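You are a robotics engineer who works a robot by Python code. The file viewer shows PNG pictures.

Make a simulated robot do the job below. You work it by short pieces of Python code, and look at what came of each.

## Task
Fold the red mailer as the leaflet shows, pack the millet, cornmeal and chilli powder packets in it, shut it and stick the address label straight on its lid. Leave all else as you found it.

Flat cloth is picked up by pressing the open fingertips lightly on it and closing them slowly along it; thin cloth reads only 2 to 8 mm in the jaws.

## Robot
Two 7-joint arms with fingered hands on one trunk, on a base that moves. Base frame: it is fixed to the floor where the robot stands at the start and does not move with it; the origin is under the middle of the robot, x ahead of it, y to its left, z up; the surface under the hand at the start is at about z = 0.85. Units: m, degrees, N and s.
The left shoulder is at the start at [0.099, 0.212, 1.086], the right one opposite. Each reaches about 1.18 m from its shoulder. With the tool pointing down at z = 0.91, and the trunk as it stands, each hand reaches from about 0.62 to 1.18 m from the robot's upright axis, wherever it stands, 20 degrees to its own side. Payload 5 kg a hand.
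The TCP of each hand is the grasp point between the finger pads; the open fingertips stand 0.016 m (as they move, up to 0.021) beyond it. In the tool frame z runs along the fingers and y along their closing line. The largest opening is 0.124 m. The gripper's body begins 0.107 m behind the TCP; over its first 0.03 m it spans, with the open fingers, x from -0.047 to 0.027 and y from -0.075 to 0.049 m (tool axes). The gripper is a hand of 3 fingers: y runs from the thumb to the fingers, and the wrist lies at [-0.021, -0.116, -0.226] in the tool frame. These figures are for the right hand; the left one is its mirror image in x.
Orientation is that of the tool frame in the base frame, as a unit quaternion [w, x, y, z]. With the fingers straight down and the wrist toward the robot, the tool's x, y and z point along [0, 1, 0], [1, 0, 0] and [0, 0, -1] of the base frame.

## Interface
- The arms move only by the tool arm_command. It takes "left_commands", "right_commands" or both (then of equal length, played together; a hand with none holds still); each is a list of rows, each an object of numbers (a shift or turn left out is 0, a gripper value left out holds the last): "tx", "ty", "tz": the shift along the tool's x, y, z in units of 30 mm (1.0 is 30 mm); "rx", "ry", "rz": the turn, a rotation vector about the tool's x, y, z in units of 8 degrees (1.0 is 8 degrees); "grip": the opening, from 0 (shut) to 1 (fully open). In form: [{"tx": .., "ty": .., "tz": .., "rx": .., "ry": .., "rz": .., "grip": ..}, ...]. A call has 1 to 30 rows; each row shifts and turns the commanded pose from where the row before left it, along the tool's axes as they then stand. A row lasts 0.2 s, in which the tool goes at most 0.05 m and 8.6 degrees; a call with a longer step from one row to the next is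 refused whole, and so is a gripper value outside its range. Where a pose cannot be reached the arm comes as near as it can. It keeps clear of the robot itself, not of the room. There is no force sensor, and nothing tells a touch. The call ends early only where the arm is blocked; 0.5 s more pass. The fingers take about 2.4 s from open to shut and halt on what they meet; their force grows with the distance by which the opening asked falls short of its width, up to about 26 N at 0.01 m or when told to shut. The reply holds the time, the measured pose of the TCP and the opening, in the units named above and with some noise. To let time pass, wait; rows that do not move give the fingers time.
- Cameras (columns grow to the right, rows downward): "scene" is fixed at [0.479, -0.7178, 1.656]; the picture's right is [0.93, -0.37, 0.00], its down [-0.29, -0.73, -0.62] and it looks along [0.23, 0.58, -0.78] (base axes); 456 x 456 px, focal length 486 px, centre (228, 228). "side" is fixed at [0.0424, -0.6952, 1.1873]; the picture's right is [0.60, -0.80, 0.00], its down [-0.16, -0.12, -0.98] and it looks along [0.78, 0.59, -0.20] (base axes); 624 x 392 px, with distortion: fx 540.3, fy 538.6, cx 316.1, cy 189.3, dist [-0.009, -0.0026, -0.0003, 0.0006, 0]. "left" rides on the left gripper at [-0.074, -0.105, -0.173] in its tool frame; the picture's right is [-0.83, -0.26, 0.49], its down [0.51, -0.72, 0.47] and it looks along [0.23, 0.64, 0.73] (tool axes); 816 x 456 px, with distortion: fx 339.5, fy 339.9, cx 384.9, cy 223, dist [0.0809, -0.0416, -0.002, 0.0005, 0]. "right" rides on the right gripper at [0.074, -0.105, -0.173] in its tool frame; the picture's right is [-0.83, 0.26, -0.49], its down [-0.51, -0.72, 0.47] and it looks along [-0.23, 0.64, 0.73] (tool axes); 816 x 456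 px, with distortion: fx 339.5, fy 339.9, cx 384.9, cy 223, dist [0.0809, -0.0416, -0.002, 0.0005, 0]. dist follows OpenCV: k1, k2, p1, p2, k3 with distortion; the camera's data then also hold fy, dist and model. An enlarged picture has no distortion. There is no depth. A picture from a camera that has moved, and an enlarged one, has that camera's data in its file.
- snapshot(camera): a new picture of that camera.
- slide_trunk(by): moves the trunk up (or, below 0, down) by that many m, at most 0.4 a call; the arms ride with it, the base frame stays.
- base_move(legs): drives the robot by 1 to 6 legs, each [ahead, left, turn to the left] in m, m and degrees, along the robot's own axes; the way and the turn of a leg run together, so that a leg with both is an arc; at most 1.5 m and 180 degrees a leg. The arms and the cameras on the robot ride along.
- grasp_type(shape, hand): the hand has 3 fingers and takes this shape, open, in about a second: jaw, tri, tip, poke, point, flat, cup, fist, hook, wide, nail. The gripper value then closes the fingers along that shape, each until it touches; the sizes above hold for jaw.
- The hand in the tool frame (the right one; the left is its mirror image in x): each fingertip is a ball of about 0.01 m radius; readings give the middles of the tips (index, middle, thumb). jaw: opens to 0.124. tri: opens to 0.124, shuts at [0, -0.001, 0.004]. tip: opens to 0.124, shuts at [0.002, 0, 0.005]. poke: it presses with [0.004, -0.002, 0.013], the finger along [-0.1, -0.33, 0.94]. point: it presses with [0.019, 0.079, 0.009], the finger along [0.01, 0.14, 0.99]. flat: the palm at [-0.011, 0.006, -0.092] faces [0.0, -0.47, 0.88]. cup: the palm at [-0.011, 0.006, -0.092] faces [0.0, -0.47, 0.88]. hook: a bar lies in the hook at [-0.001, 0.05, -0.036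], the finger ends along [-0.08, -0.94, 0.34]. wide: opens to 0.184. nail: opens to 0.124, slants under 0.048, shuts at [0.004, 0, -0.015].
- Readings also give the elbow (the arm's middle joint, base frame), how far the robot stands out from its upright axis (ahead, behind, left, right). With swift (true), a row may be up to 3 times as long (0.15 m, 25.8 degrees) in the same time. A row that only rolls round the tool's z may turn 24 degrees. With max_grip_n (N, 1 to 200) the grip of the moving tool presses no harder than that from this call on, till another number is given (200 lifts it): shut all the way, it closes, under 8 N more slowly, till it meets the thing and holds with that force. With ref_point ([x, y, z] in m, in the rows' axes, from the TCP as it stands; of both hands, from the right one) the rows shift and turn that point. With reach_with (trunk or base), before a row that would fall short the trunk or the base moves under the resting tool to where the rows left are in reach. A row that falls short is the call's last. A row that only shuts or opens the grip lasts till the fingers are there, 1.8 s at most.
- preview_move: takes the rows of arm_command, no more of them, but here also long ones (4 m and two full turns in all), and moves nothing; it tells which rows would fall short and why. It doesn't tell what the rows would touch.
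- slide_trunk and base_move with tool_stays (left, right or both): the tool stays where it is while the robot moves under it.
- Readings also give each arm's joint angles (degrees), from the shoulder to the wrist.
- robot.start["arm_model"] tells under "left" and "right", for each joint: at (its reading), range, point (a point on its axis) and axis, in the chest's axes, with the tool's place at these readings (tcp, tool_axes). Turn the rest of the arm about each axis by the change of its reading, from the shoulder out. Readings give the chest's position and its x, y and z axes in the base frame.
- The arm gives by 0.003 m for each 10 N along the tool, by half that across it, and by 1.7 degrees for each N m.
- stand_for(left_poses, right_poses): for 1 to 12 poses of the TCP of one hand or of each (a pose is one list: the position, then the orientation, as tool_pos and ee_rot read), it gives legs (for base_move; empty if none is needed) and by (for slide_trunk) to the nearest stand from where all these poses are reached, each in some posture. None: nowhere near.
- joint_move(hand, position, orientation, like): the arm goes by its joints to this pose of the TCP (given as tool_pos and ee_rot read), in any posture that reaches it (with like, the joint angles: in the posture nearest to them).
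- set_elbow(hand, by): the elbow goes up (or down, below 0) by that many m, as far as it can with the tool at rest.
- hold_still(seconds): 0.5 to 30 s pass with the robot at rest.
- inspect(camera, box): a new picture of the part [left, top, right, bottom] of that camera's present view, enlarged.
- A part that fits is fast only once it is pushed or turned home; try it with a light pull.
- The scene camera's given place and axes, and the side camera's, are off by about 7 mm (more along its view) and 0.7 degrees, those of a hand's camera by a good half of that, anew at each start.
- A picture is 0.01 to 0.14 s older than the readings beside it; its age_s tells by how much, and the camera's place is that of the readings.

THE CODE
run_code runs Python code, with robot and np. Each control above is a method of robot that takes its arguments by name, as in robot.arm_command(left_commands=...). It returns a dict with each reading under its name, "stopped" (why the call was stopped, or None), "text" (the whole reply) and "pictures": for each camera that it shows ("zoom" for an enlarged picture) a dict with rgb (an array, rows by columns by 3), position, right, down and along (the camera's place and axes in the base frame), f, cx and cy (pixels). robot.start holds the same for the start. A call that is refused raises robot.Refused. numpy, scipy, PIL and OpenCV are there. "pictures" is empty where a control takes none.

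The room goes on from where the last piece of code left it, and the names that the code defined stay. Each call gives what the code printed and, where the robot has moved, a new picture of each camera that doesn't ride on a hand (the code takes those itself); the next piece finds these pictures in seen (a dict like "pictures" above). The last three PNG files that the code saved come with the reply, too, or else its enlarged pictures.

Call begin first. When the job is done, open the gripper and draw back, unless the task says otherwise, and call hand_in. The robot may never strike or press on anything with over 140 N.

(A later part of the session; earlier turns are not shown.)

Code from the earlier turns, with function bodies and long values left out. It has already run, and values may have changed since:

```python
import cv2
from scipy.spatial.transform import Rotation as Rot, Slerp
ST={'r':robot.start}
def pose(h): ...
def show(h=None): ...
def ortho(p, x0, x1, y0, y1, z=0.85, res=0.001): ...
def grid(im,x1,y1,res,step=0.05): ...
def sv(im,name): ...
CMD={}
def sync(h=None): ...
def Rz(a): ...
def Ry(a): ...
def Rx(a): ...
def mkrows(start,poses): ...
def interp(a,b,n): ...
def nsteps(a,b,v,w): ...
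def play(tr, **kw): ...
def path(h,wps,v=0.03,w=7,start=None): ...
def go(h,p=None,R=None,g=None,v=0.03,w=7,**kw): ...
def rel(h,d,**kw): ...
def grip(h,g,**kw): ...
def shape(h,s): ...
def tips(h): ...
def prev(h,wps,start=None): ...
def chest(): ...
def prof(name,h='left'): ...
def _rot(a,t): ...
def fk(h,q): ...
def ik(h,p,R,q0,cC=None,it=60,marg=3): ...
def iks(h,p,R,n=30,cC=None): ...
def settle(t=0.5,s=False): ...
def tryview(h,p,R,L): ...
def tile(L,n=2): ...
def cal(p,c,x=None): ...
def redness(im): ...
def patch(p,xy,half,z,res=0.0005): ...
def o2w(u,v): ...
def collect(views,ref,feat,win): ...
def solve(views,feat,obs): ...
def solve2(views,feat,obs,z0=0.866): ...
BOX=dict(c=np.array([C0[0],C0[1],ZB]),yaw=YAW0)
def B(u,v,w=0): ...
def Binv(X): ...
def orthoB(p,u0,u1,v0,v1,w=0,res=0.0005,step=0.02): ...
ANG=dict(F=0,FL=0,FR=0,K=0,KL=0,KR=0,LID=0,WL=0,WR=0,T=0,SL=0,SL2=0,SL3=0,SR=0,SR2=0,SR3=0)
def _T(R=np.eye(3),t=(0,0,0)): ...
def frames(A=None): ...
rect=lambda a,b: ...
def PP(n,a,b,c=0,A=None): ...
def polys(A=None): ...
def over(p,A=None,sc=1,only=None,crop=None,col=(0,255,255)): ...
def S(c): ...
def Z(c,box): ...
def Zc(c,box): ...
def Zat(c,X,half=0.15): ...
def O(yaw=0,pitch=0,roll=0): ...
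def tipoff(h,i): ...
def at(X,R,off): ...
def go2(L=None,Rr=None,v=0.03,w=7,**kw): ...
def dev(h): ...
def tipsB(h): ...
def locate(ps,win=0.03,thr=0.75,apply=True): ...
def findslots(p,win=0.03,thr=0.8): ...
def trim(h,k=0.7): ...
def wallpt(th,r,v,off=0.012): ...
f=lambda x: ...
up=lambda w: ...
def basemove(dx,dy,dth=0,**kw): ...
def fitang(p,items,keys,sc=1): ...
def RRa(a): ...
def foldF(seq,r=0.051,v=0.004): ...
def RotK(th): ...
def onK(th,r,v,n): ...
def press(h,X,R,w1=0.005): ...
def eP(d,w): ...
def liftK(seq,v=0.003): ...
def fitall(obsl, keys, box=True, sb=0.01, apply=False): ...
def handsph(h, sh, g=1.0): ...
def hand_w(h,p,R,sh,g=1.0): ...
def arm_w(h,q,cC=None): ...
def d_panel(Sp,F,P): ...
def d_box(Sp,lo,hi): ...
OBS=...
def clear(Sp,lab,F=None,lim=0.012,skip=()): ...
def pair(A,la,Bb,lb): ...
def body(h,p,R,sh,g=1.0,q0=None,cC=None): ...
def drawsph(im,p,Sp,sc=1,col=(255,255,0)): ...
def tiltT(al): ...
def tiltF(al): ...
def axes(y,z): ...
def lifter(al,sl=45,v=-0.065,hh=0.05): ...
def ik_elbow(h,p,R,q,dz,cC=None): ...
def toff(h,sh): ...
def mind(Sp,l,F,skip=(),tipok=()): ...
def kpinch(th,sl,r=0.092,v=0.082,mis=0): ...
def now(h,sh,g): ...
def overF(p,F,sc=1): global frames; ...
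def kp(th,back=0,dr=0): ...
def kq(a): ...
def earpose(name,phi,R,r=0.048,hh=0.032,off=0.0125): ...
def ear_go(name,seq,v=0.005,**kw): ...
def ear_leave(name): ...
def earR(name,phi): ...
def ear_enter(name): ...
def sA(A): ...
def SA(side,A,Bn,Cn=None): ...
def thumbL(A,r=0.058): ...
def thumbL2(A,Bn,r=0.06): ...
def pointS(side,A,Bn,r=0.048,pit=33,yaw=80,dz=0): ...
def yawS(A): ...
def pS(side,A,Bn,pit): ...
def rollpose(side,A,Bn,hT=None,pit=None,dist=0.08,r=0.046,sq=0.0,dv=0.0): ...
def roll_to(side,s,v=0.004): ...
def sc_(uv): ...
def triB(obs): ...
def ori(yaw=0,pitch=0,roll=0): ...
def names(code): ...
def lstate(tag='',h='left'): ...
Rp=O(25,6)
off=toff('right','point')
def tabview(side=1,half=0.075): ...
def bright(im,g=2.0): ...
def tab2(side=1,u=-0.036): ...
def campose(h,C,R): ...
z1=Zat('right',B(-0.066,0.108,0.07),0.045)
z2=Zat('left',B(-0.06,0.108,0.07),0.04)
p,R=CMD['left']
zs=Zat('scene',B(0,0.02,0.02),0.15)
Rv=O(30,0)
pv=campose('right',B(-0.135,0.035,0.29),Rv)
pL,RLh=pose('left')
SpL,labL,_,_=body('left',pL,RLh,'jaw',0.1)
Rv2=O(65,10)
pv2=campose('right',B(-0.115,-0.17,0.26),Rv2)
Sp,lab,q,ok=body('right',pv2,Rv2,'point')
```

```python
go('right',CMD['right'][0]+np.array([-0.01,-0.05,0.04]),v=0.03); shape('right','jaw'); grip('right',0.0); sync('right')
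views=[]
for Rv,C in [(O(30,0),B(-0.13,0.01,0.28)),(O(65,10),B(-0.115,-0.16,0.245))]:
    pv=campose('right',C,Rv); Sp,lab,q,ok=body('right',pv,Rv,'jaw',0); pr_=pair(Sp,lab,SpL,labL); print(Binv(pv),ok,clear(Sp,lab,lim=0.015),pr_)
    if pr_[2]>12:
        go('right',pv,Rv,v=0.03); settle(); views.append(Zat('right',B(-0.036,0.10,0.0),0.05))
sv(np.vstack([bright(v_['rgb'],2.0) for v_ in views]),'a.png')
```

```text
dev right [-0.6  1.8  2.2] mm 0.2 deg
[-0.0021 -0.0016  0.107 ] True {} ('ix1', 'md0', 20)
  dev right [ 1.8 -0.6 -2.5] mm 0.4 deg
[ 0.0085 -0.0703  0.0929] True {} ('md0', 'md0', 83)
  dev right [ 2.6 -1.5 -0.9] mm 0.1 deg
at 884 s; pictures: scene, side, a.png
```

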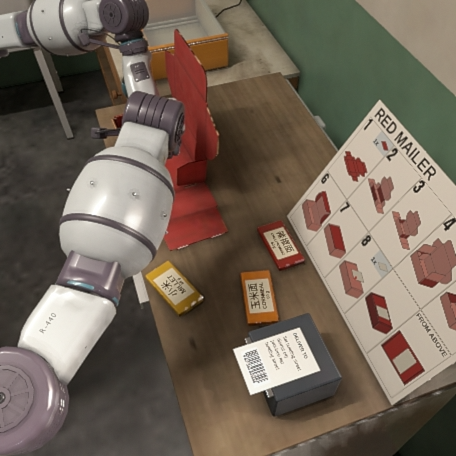

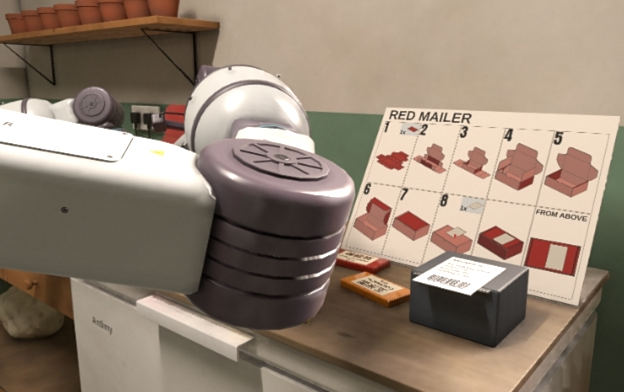

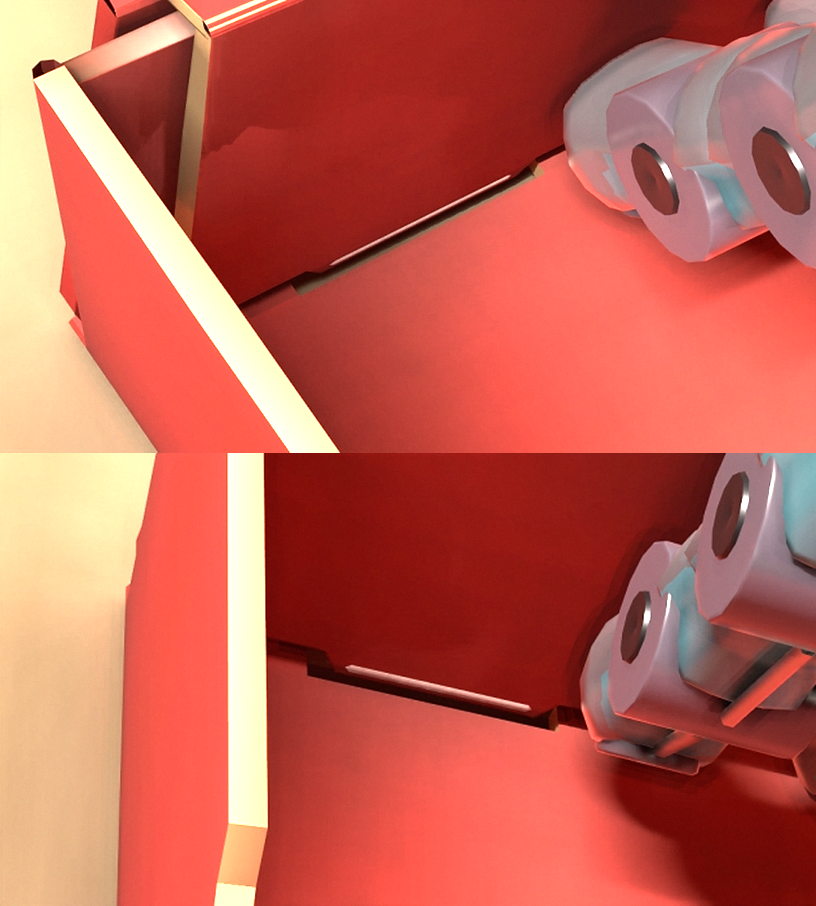

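```python
go('right',B(-0.06,-0.08,0.14),O(45,8),v=0.03); shape('right','point'); sync('right')
zs=Zat('scene',B(0,0.02,0.02),0.15); lstate()
Rp=O(25,6)
go('right',at(B(-0.06,0.0,0.13),Rp,off),Rp,v=0.03)
go('right',at(B(-0.075,0.10,0.115),Rp,off),Rp,v=0.02)
go('right',at(B(-0.047,0.1005,0.088),Rp,off),Rp,v=0.01); settle()
print(tipsB('right')[0].tolist(),dev('right'))
z2=Zat('left',B(-0.04,0.10,0.075),0.06); z1=Zat('right',B(-0.04,0.1,0.05),0.1)
sv(np.vstack([over(z1,None,only=['SL','SL2','F']),over(z2,None,only=['SL','SL2','F'])]),'a.png')
```

```text
open 0.002 [[94.5, 17.1], [93.8, 16.8], [117.8, 20.5]] dev [-1.2 -0.1  0.4]
  dev right [ 1.2 -2.5  0.5] mm 0.1 deg
[-0.048, 0.0999, 0.0866] [-0.7 -0.1 -0.4]
at 892 s; pictures: scene, side, a.png
```

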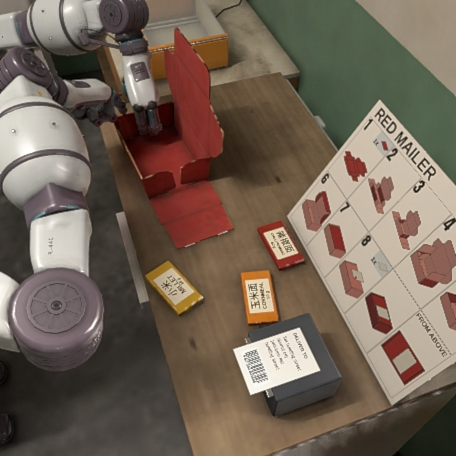

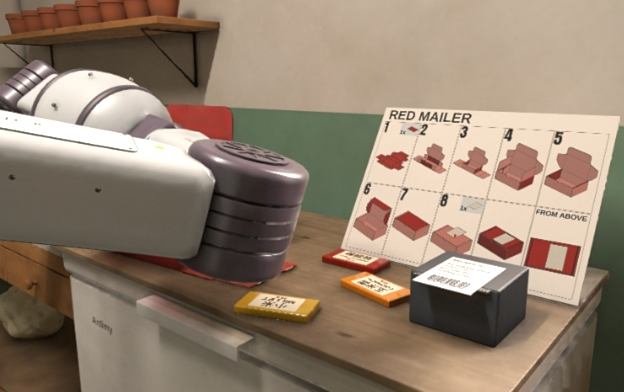

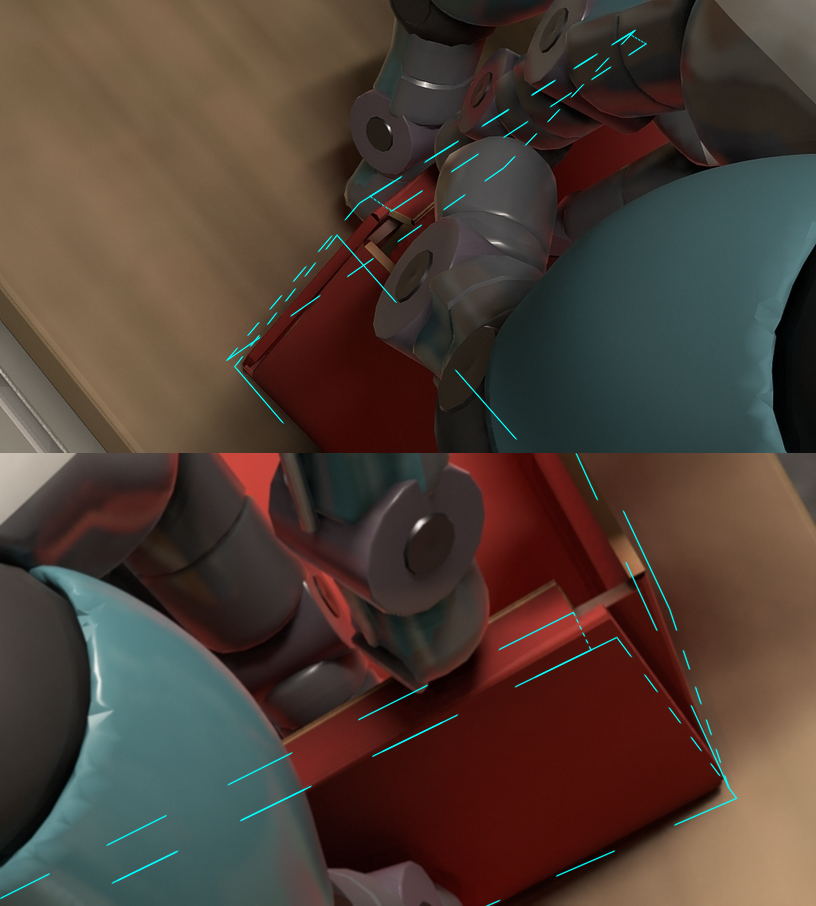

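```python
go('right',CMD['right'][0]+np.array([-0.01,0,0.02]),v=0.01)
def loc(win=0.03,apply=True,thr=0.68):
    zs=Zat('scene',B(0,0.0,0.02),0.16); locate([zs],win,thr,apply=apply); return zs
zs=loc(); settle(2); zs=loc(); lstate()
sv(over(zs,None,sc=2,only=['F','K','floor','SL','SL3','SR','SR2','SR3']),'a.png'); print(ST['r']['left_fingertips'])
```

```text
[]
too few
[]
too few
 open 0.0027 [[93.7, 16.6], [95.7, 16.9], [117.3, 20.3]] dev [-1.2 -0.1  0.3]
[[-0.0037, 0.008, 0.0051], [0.0145, 0.0074, 0.0048], [-0.0002, -0.0156, 0.003]]
at 895 s; pictures: scene, side, a.png
```

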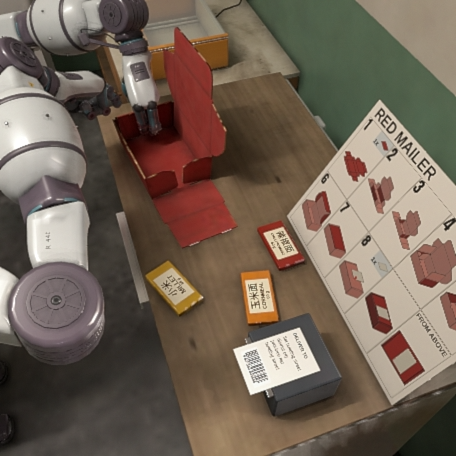

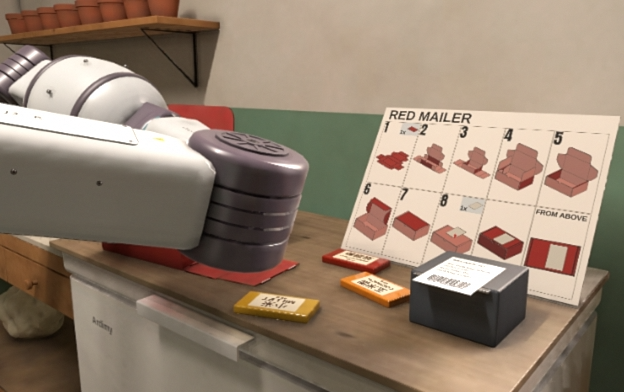

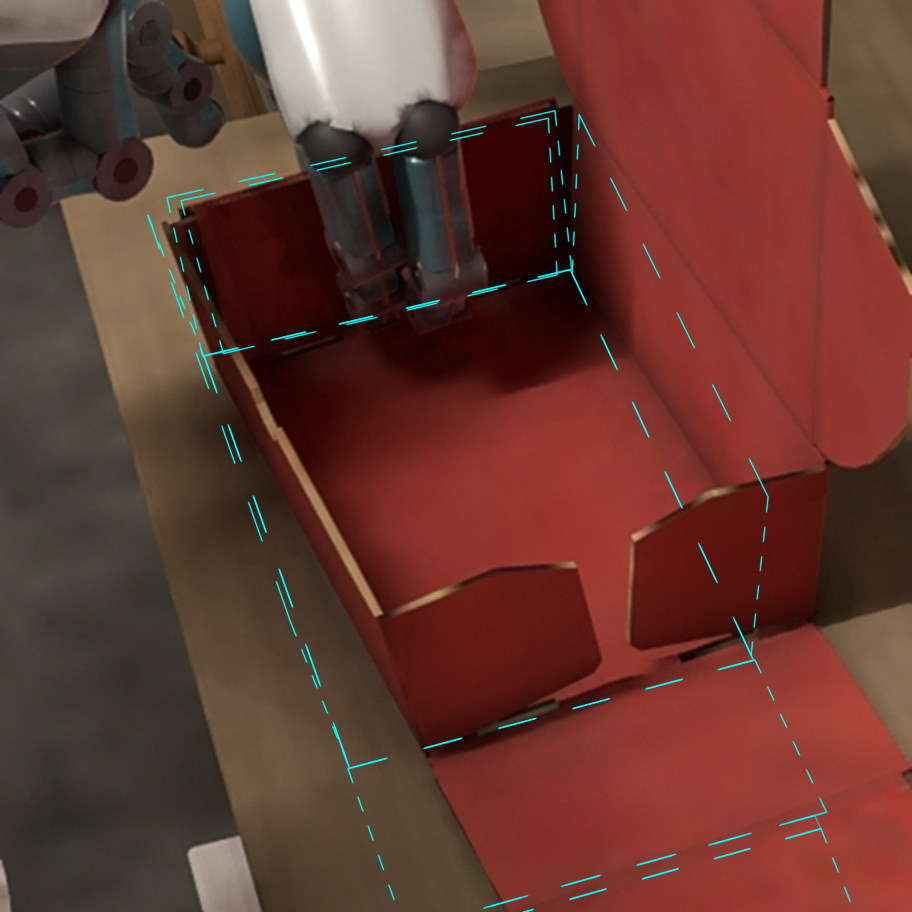

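```python
p,R=CMD['left']
go('left',p,Rz(-6.5)@R,v=0.002,w=1); settle(1.0)
go('left',p+up(-0.004),v=0.002); settle(1.0); lstate()
zs=loc(); settle(2); zs=loc(); lstate()
sv(over(zs,None,sc=2,only=['F','K','floor','SL','SL3','SR','SR2','SR3']),'a.png'); print(ST['r']['left_fingertips'])
```

```text
dev left [-1.5  0.4  4.6] mm 0.6 deg
 open 0.0026 [[96.2, 16.7], [91.8, 16.8], [117.8, 20.4]] dev [-1.4  0.4  4.5]
[(2, [-0.02, -0.004], 0.7), (3, [-0.0215, 0.0025], 0.77)]
shift [-0.0118 -0.0011 -5.0848] res 0.0009
{'c': array([0.6322, 0.1079, 0.8659]), 'yaw': np.float64(-6.450511945990725)}
[(2, [-0.0015, 0.0], 0.77), (3, [-0.0025, 0.0015], 0.85)]
shift [ 0.0001  0.0007 -1.1789] res 0.0005
{'c': array([0.6324, 0.1086, 0.8659]), 'yaw': np.float64(-7.629370045612187)}
 open 0.0028 [[94.6, 14.2], [93.8, 14.7], [117.7, 18.0]] dev [-2.5  0.3  2.2]
[[-0.0078, 0.0075, 0.0055], [0.0159, 0.0102, 0.0048], [0.002, -0.0151, 0.0031]]
at 901 s; pictures: scene, side, a.png
```

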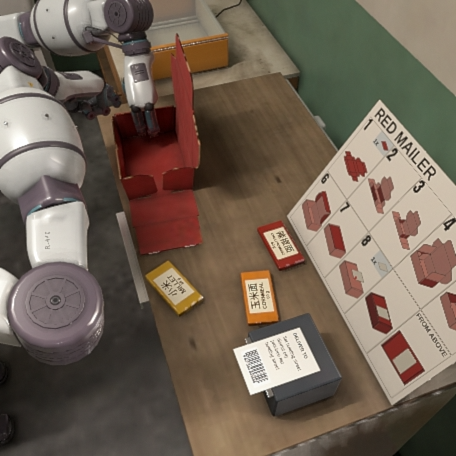

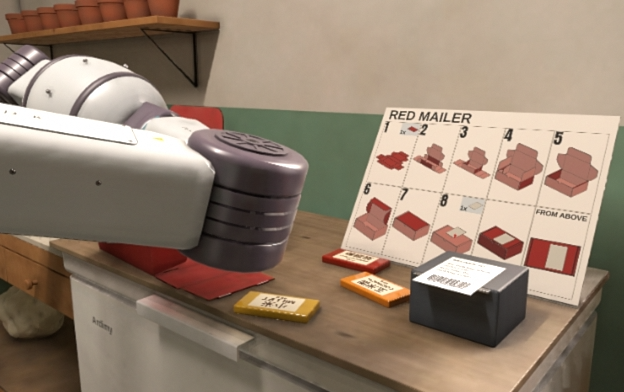

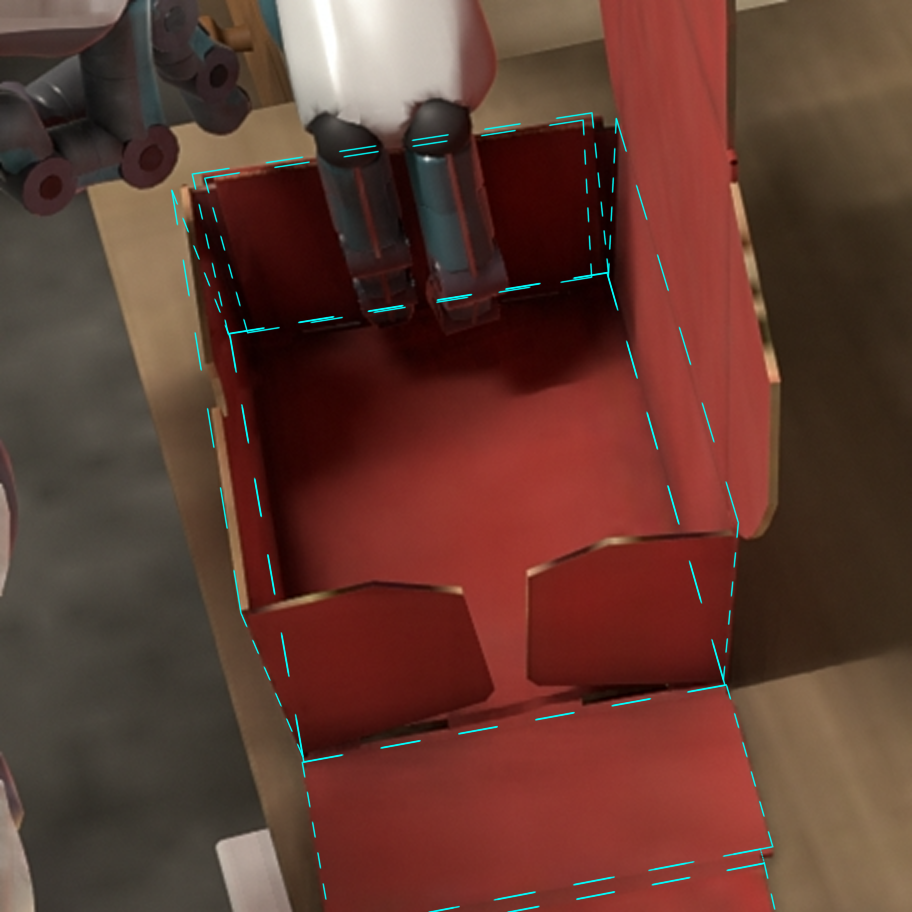

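```python
i1=tab2(1,0); z=Zat('scene',B(0,0.1,0.005),0.08)
sv(cv2.resize(bright(z['rgb'],3.0),None,fx=2,fy=2,interpolation=cv2.INTER_CUBIC),'a.png')
z1=Zat('right',B(-0.066,0.105,0.07),0.04); z2=Zat('left',B(-0.06,0.105,0.07),0.04); sv(tile([z1,z2],1),'b.png')
```

```text
at 901 s; pictures: a.png, b.png
```

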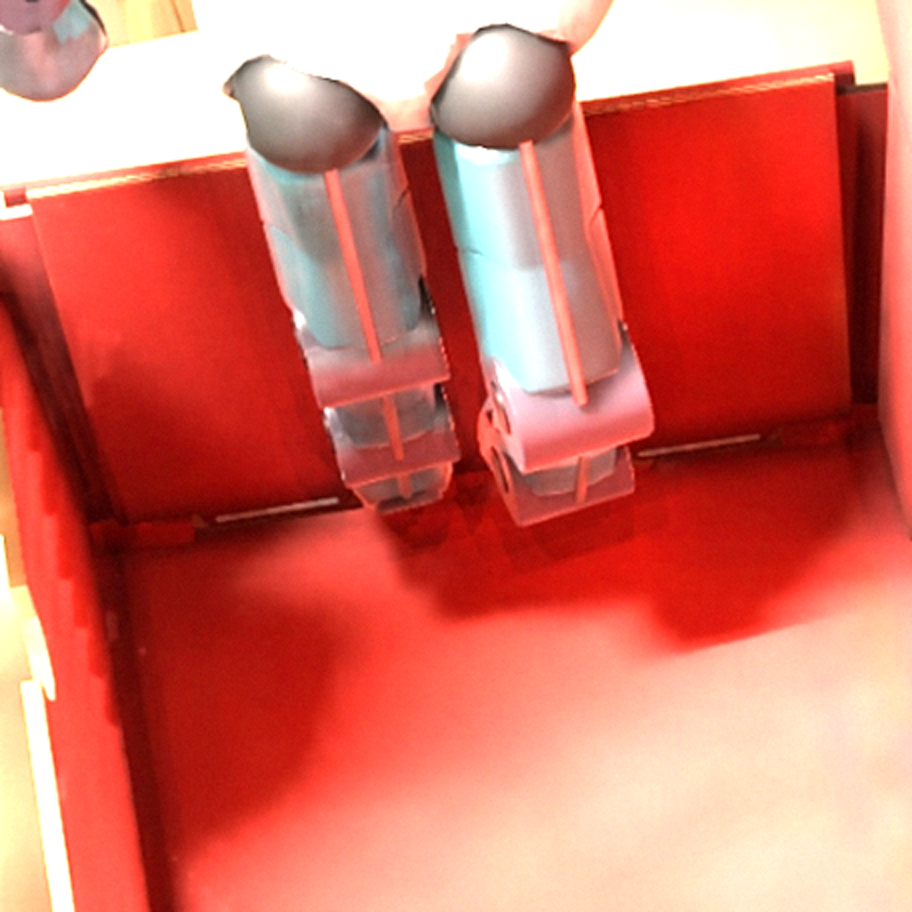

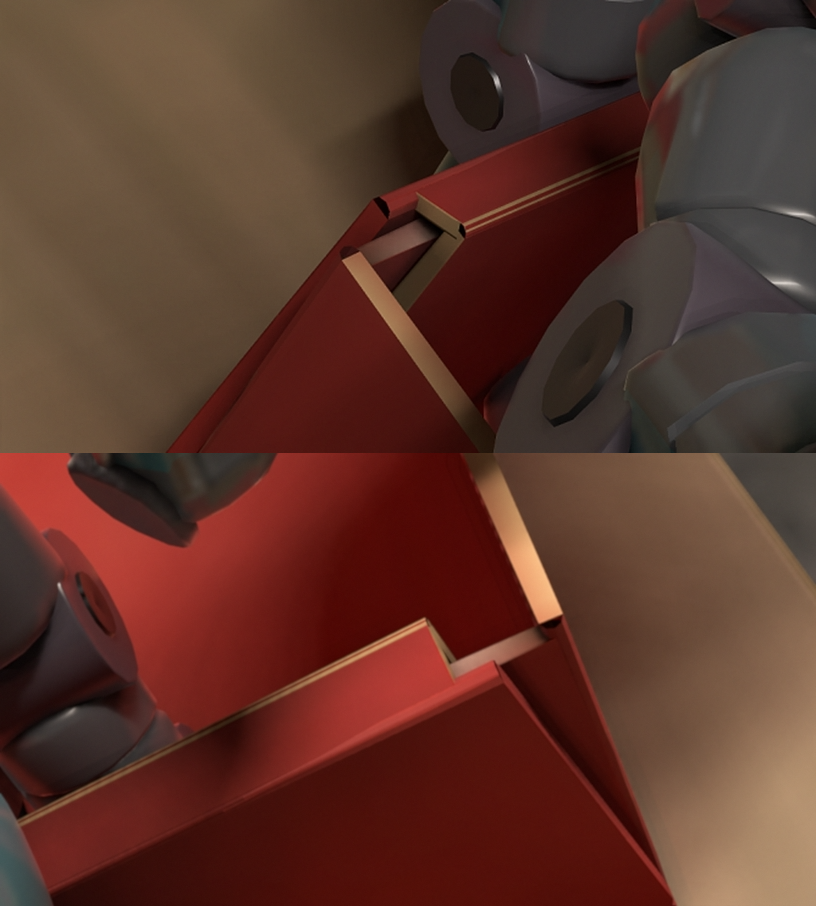

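```python
X,e=triB([(z1,(463,231)),(z2,(428,167))]); print(X,e)
Rp=O(28,6); uc,vc=X[0]+0.02,X[1]+0.0005
go('right',at(B(uc,vc,0.088),Rp,off),Rp,v=0.008); settle(); print(tipsB('right')[0].tolist(),dev('right'))
def lips(): return cv2.resize(bright(Zat('scene',B(0,0.1,0.005),0.08)['rgb'],3.0)[170:330],None,fx=2,fy=2,interpolation=cv2.INTER_CUBIC)
ims=[]
for w_ in [0.076,0.068,0.061,0.055]:
    ok=go('right',at(B(uc,vc,w_),Rp,off),Rp,v=0.002); settle()
    print(w_,ok,tipsB('right')[0].tolist(),dev('right')); lstate(); ims.append(lips())
    if not ok: break
sv(np.vstack(ims),'a.png')
z2=Zat('left',B(-0.05,0.105,0.07),0.04); z1=Zat('right',B(-0.066,0.105,0.07),0.04); sv(tile([z1,z2],1),'b.png')
```

```text
[-0.0641  0.1017  0.0738] [0.3 0.3]
[-0.0453, 0.1011, 0.0867] [-1.  -0.4 -0.2]
  dev right [-2.6 -1.1  2.2] mm 0.5 deg
0.076 True [-0.0456, 0.1001, 0.0781] [-2.7 -1.   2.2]
 open 0.0027 [[95.1, 14.9], [93.9, 14.4], [117.7, 17.9]] dev [-1.6  0.3  1.9]
  dev right [-0.4 -0.4  7.1] mm 2.0 deg
0.068 True [-0.0427, 0.1022, 0.0785] [-0.3 -0.3  7.4]
 open 0.0033 [[94.7, 13.9], [93.6, 14.1], [118.7, 17.0]] dev [-2.3  0.1  1.6]
  dev right [-1.2  1.4 11. ] mm 3.4 deg
0.061 True [-0.044, 0.1038, 0.0775] [-0.8  1.4 11.2]
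 open 0.0033 [[95.6, 16.1], [94.0, 14.7], [119.1, 17.6]] dev [-2.6  0.6  2.2]
  dev right [-0.9  0.2 15.8] mm 4.4 deg
0.055 True [-0.0436, 0.102, 0.0771] [-0.8  0.2 16. ]
 open 0.0028 [[97.0, 15.3], [94.3, 14.7], [119.4, 17.6]] dev [-2.2  0.8  2.2]
at 910 s; pictures: scene, side, a.png, b.png
```

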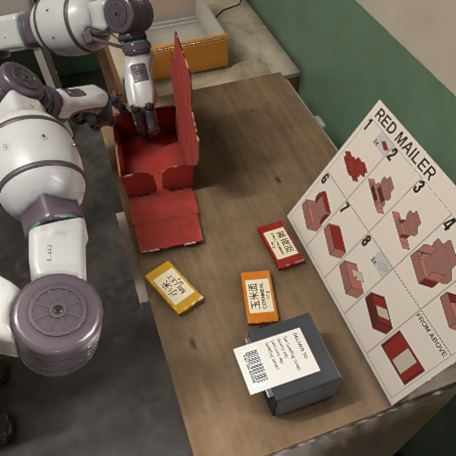

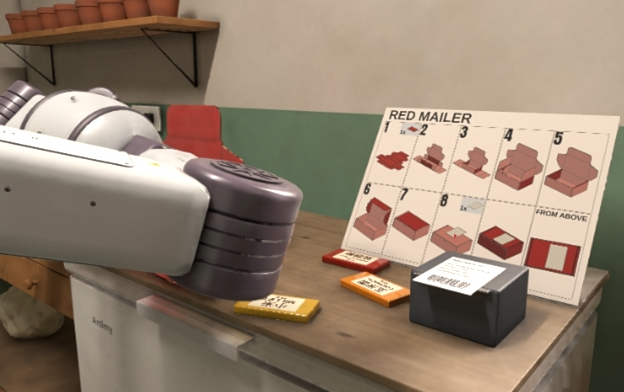

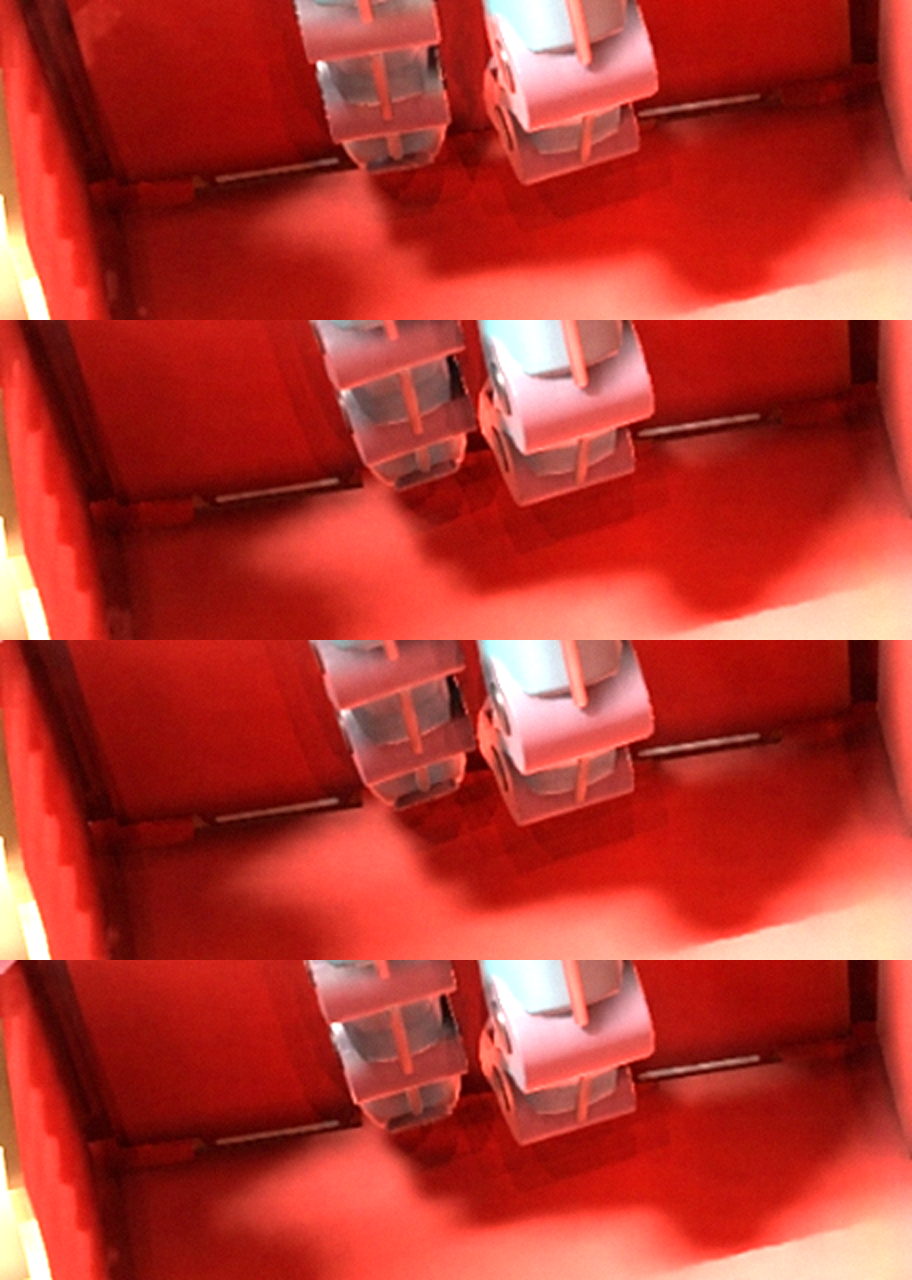

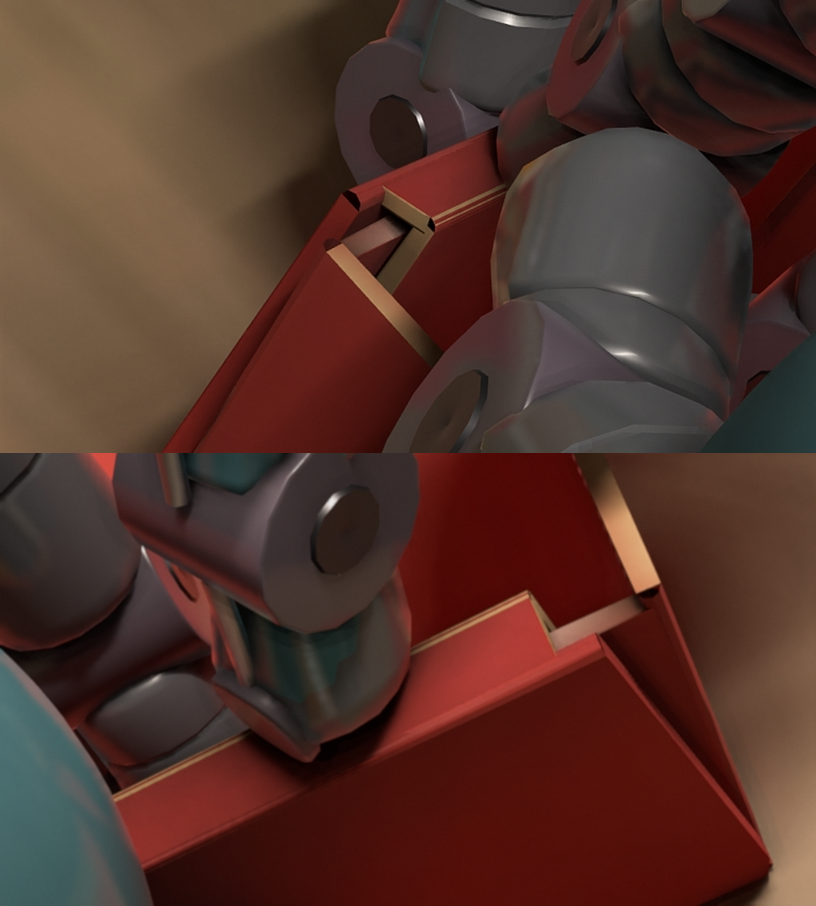

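```python
p,R=CMD['left']; ims=[lips()]
ax=Rz(BOX['yaw'])@np.array([1,0,0.]); piv=p+R@np.array([0,-0.004,0.004])
pLs,RLs=p.copy(),R.copy()
for a_ in [6,12]:
    Q=Rot.from_rotvec(ax*np.radians(a_)).as_matrix()
    go('left',piv+Q@(pLs-piv)+up(-0.002*a_/6),Q@RLs,v=0.002,w=1.5); settle(); lstate(str(a_)); print(pose('left')[1][:,2].round(2),dev('right'),tipsB('right')[0].tolist()); ims.append(lips())
sv(np.vstack(ims),'a.png')
z2=Zat('left',B(-0.05,0.105,0.07),0.04); z1=Zat('right',B(-0.066,0.105,0.07),0.04); sv(tile([z1,z2],1),'b.png'); show()
```

```text
dev left [-1.7 -1.2  3.6] mm 0.4 deg
6 open 0.0025 [[95.2, 13.8], [92.5, 12.9], [117.2, 18.5]] dev [-1.8 -1.2  3.7]
[ 0.02  0.17 -0.99] [ 1.1 -0.1 16.1] [-0.0432, 0.1004, 0.0776]
  dev left [-3.4 -2.   6.2] mm 0.8 deg
12 open 0.0031 [[94.0, 11.9], [92.4, 12.5], [117.0, 21.1]] dev [-3.4 -2.   6.3]
[ 0.03  0.26 -0.96] [ 0.4 -0.  15.9] [-0.0441, 0.1014, 0.0758]
left p [0.6391 0.2078 0.8853] y [-0.05 -0.96 -0.26] z [ 0.03  0.26 -0.96] open 0.0031 jaw J [94.4, 35.2, -57.1, 93.6, 83.1, -90.5, -42.8] elb [0.357, 0.5619, 1.0141]
right p [0.5371 0.1707 0.9285] y [0.92 0.34 0.18] z [ 0.16  0.08 -0.98] open 0.1188 point J [101.2, 32.2, -76.8, 127.8, 33.5, -84.8, 70.1] elb [0.3824, -0.3438, 1.0432]
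t 913.4 base [-0.0965, 0.0979, 0.1] trunk [-0.375, 0.188]
at 913 s; pictures: scene, side, a.png, b.png
```

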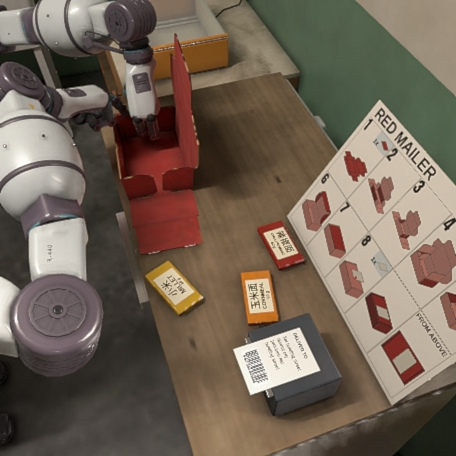

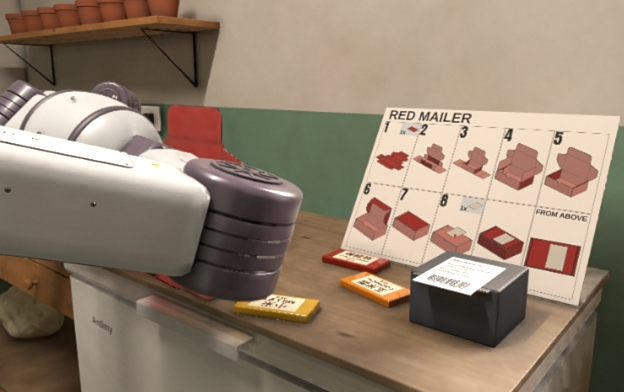

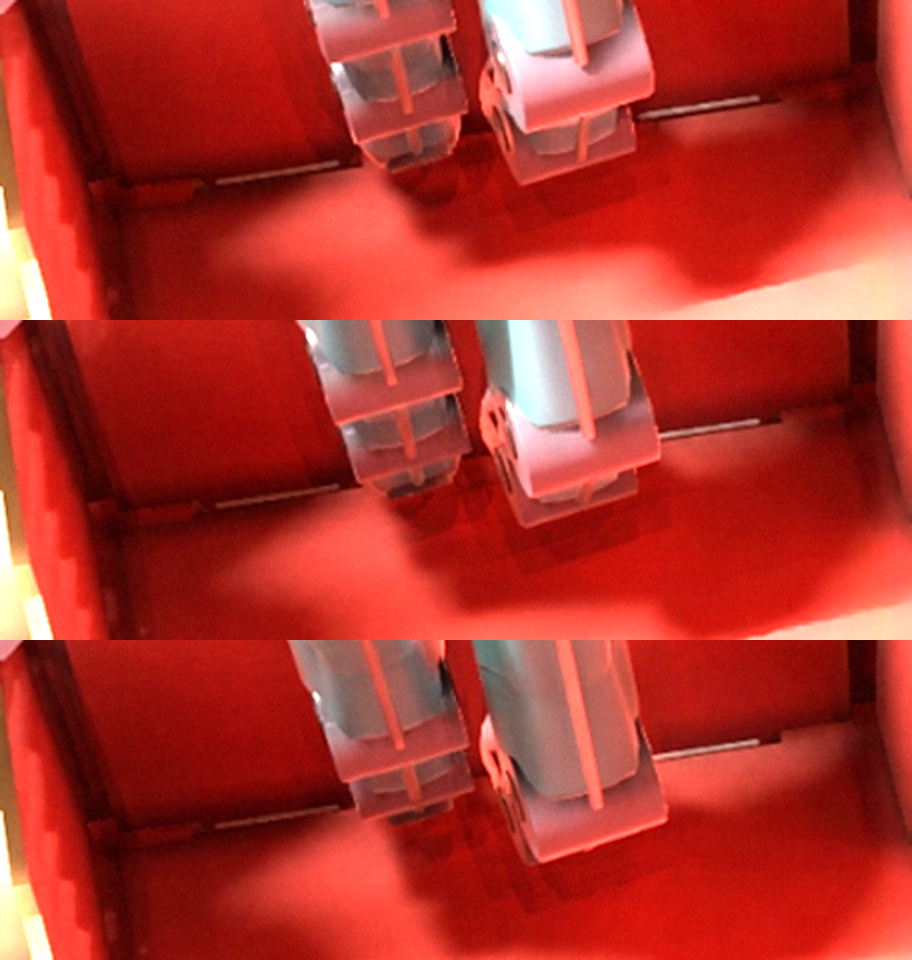

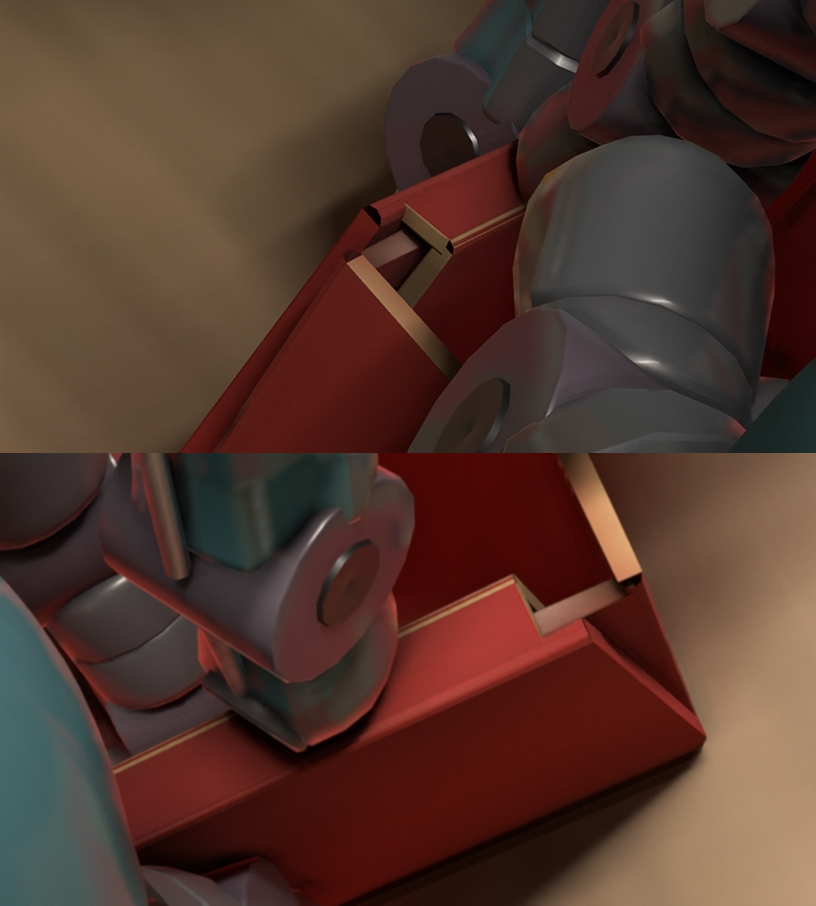

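```python
ims=[]
for w_ in [0.049,0.044]:
    ok=go('right',at(B(uc,vc,w_),Rp,off),Rp,v=0.002); settle()
    print(w_,ok,tipsB('right')[0].tolist(),dev('right')); lstate()
    if not ok: break
ims.append(lips()); za=Zat('right',B(-0.066,0.105,0.07),0.04)
p,R=CMD['left']; go('left',p+up(0.004),v=0.004) if False else None
grip('left',0.16); settle(); lstate('eased'); ims.append(lips())
zb=Zat('right',B(-0.066,0.105,0.07),0.04)
sv(np.vstack(ims),'a.png'); sv(tile([za,zb],1),'b.png')
```

```text
dev right [-0.6 -0.6 18.9] mm 5.7 deg
0.049 True [-0.0452, 0.1003, 0.0743] [-0.7 -0.6 18.7]
 open 0.0036 [[94.1, 11.7], [92.6, 12.3], [117.8, 21.0]] dev [-3.6 -1.8  6.1]
  dev right [-0.1 -1.5 22.8] mm 6.5 deg
0.044 True [-0.0435, 0.1, 0.0764] [-0.1 -1.5 23. ]
 open 0.0036 [[94.2, 11.7], [92.7, 12.3], [117.9, 21.0]] dev [-3.7 -1.7  6.1]
eased open 0.0219 [[83.1, 10.2], [83.2, 9.9], [121.8, 23.2]] dev [-4.4 -0.4  7.4]
at 919 s; pictures: scene, side, a.png, b.png
```

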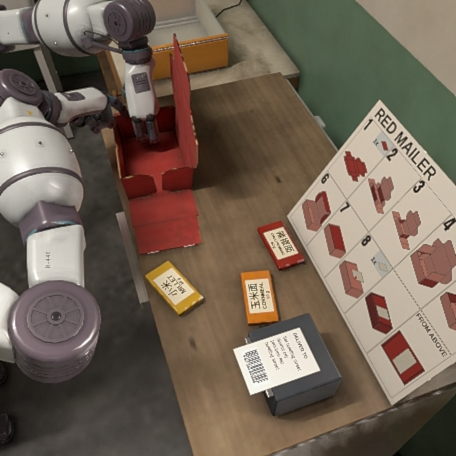

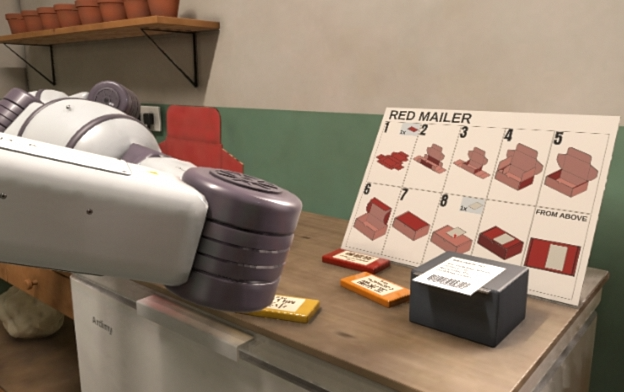

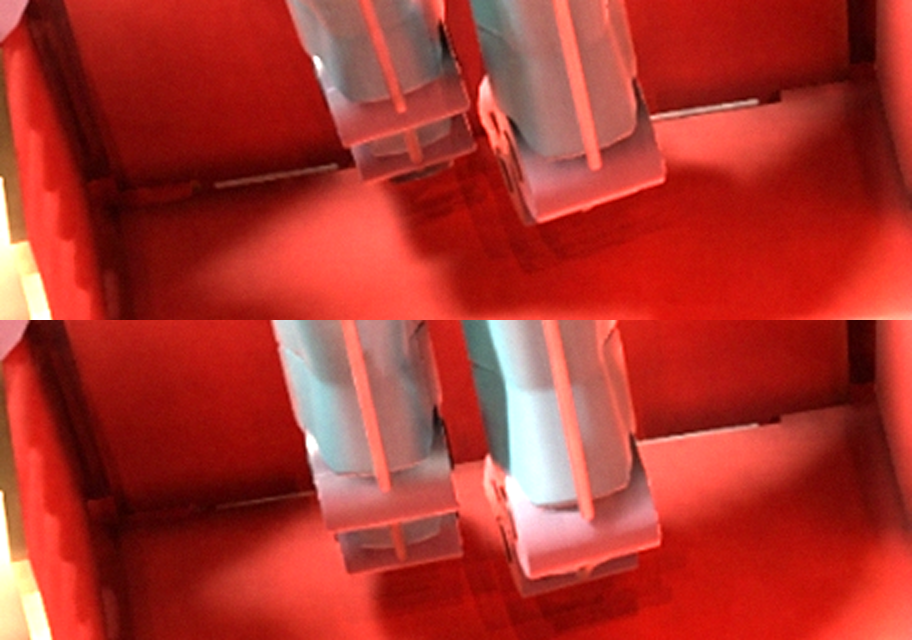

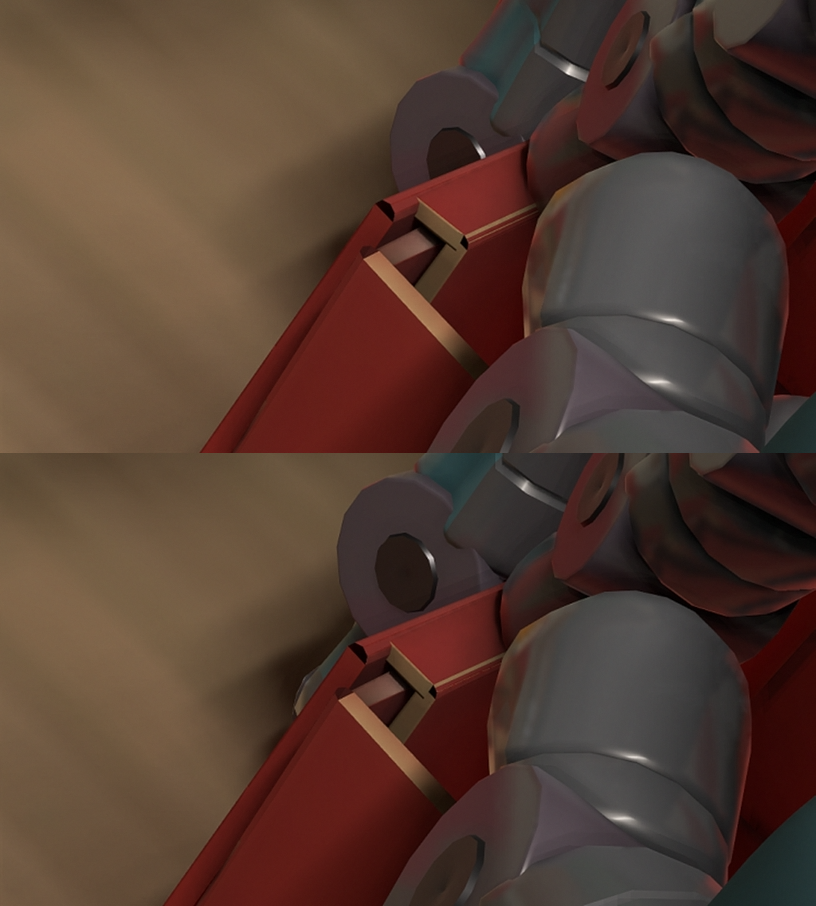

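```python
p,R=CMD['left']; go('left',p+up(0.012),v=0.003); settle(1.5); lstate('up'); ims=[lips()]
go('right',at(B(uc,vc,0.068),Rp,off),Rp,v=0.003); settle(); ims.append(lips())
go('right',at(B(uc,vc,0.095),Rp,off),Rp,v=0.003); settle(2); ims.append(lips()); lstate(); print(dev('right'))
zb=Zat('right',B(-0.066,0.105,0.07),0.04)
sv(np.vstack(ims),'a.png'); sv(tile([zb],1),'b.png')
```

```text
up open 0.0191 [[84.6, 13.8], [87.0, 14.2], [123.9, 26.4]] dev [-2.1  0.8 -0.8]
  dev right [2.4 0.2 8.4] mm 2.6 deg
 open 0.0188 [[85.1, 11.7], [87.5, 12.0], [124.4, 24.3]] dev [-0.4  1.1 -2.9]
[ 0.2 -1.  -0. ]
at 929 s; pictures: scene, side, a.png, b.png
```

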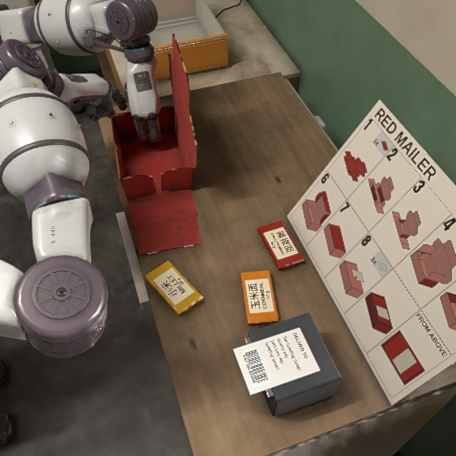

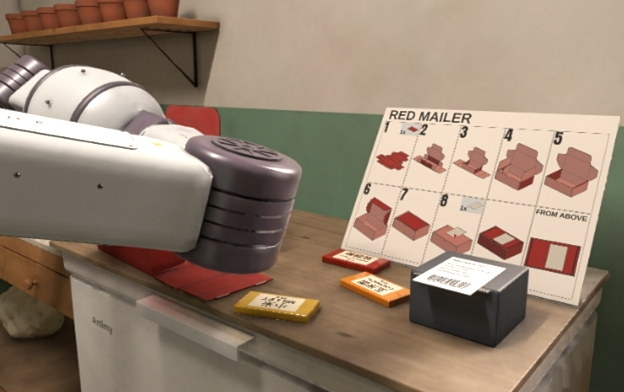

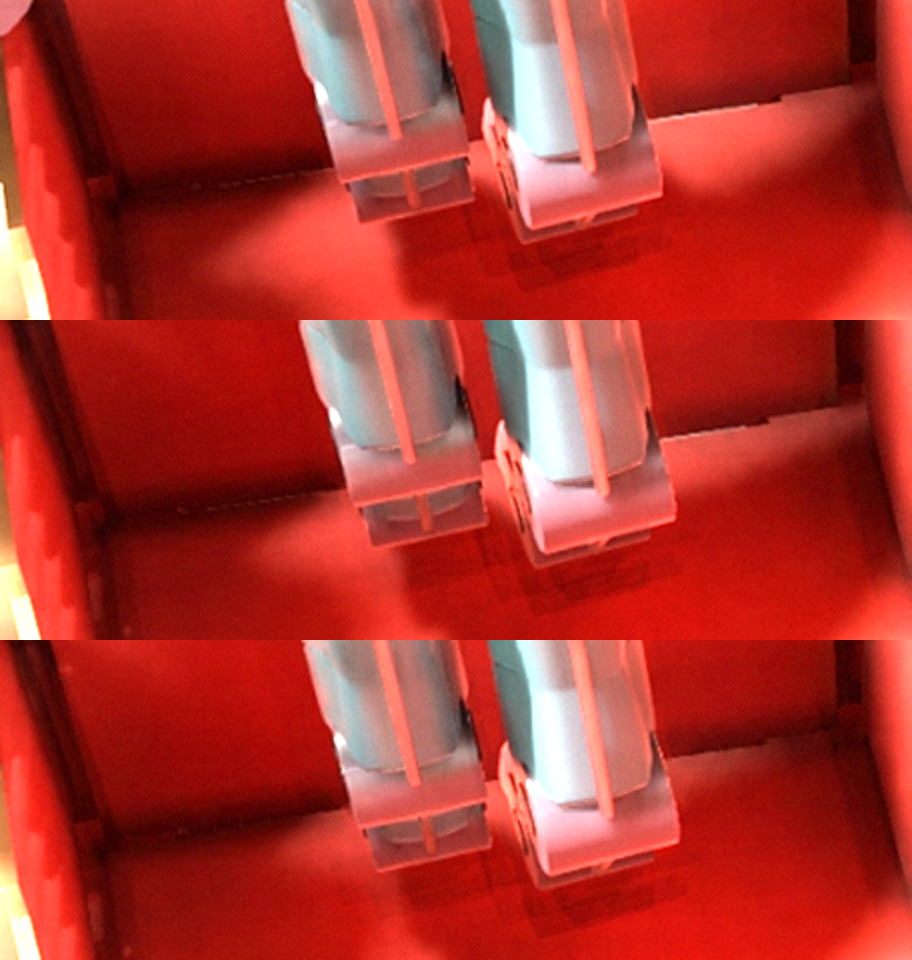

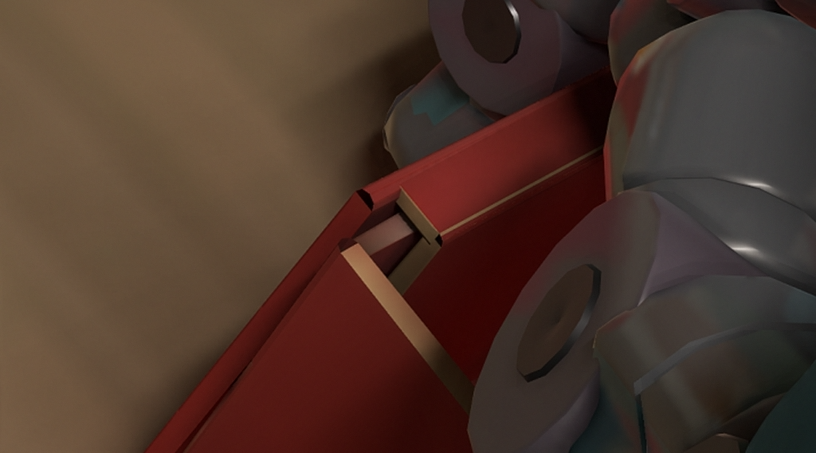

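```python
ANG.update(SA('SL',90,88,92))
go('right',at(B(-0.10,0.06,0.14),Rp,off),Rp,v=0.02); go('right',B(-0.12,-0.12,0.17),O(45,8),v=0.04)
grip('left',0.3); 
go('left',B(-0.004,0.106,0.04),O(-90,-2),v=0.004,w=3); settle(); sync('left'); lstate()
zs=loc(); i0=lips()
go('left',B(-0.004,0.1045,0.04),O(-90,-2),v=0.004,w=3)
grip('left',0.0,max_grip_n=9); settle(1.5); lstate('pinch')
zs=loc(); sv(over(zs,None,sc=2,only=['F','K','floor','SL','SL3','SR','SR2','SR3']),'a.png'); sv(np.vstack([i0,lips()]),'b.png')
```

```text
open 0.0363 [[79.6, 34.6], [78.9, 34.1], [137.2, 37.2]] dev [0. 0. 0.]
[(2, [-0.0025, 0.0], 0.88), (3, [-0.001, 0.0005], 0.83)]
shift [-0.001   0.0002 -0.4046] res 0.0007
{'c': array([0.6314, 0.109 , 0.8659]), 'yaw': np.float64(-8.033978465037253)}
pinch open 0.002 [[95.3, 33.6], [94.8, 34.9], [120.8, 35.7]] dev [ 0.5 -0.1 -0.2]
[(2, [-0.0015, 0.001], 0.86), (3, [-0.001, 0.0015], 0.84)]
shift [-0.0005  0.0012 -0.4006] res 0.0002
{'c': array([0.631 , 0.1103, 0.8659]), 'yaw': np.float64(-8.434561077177069)}
at 939 s; pictures: scene, side, a.png, b.png
```

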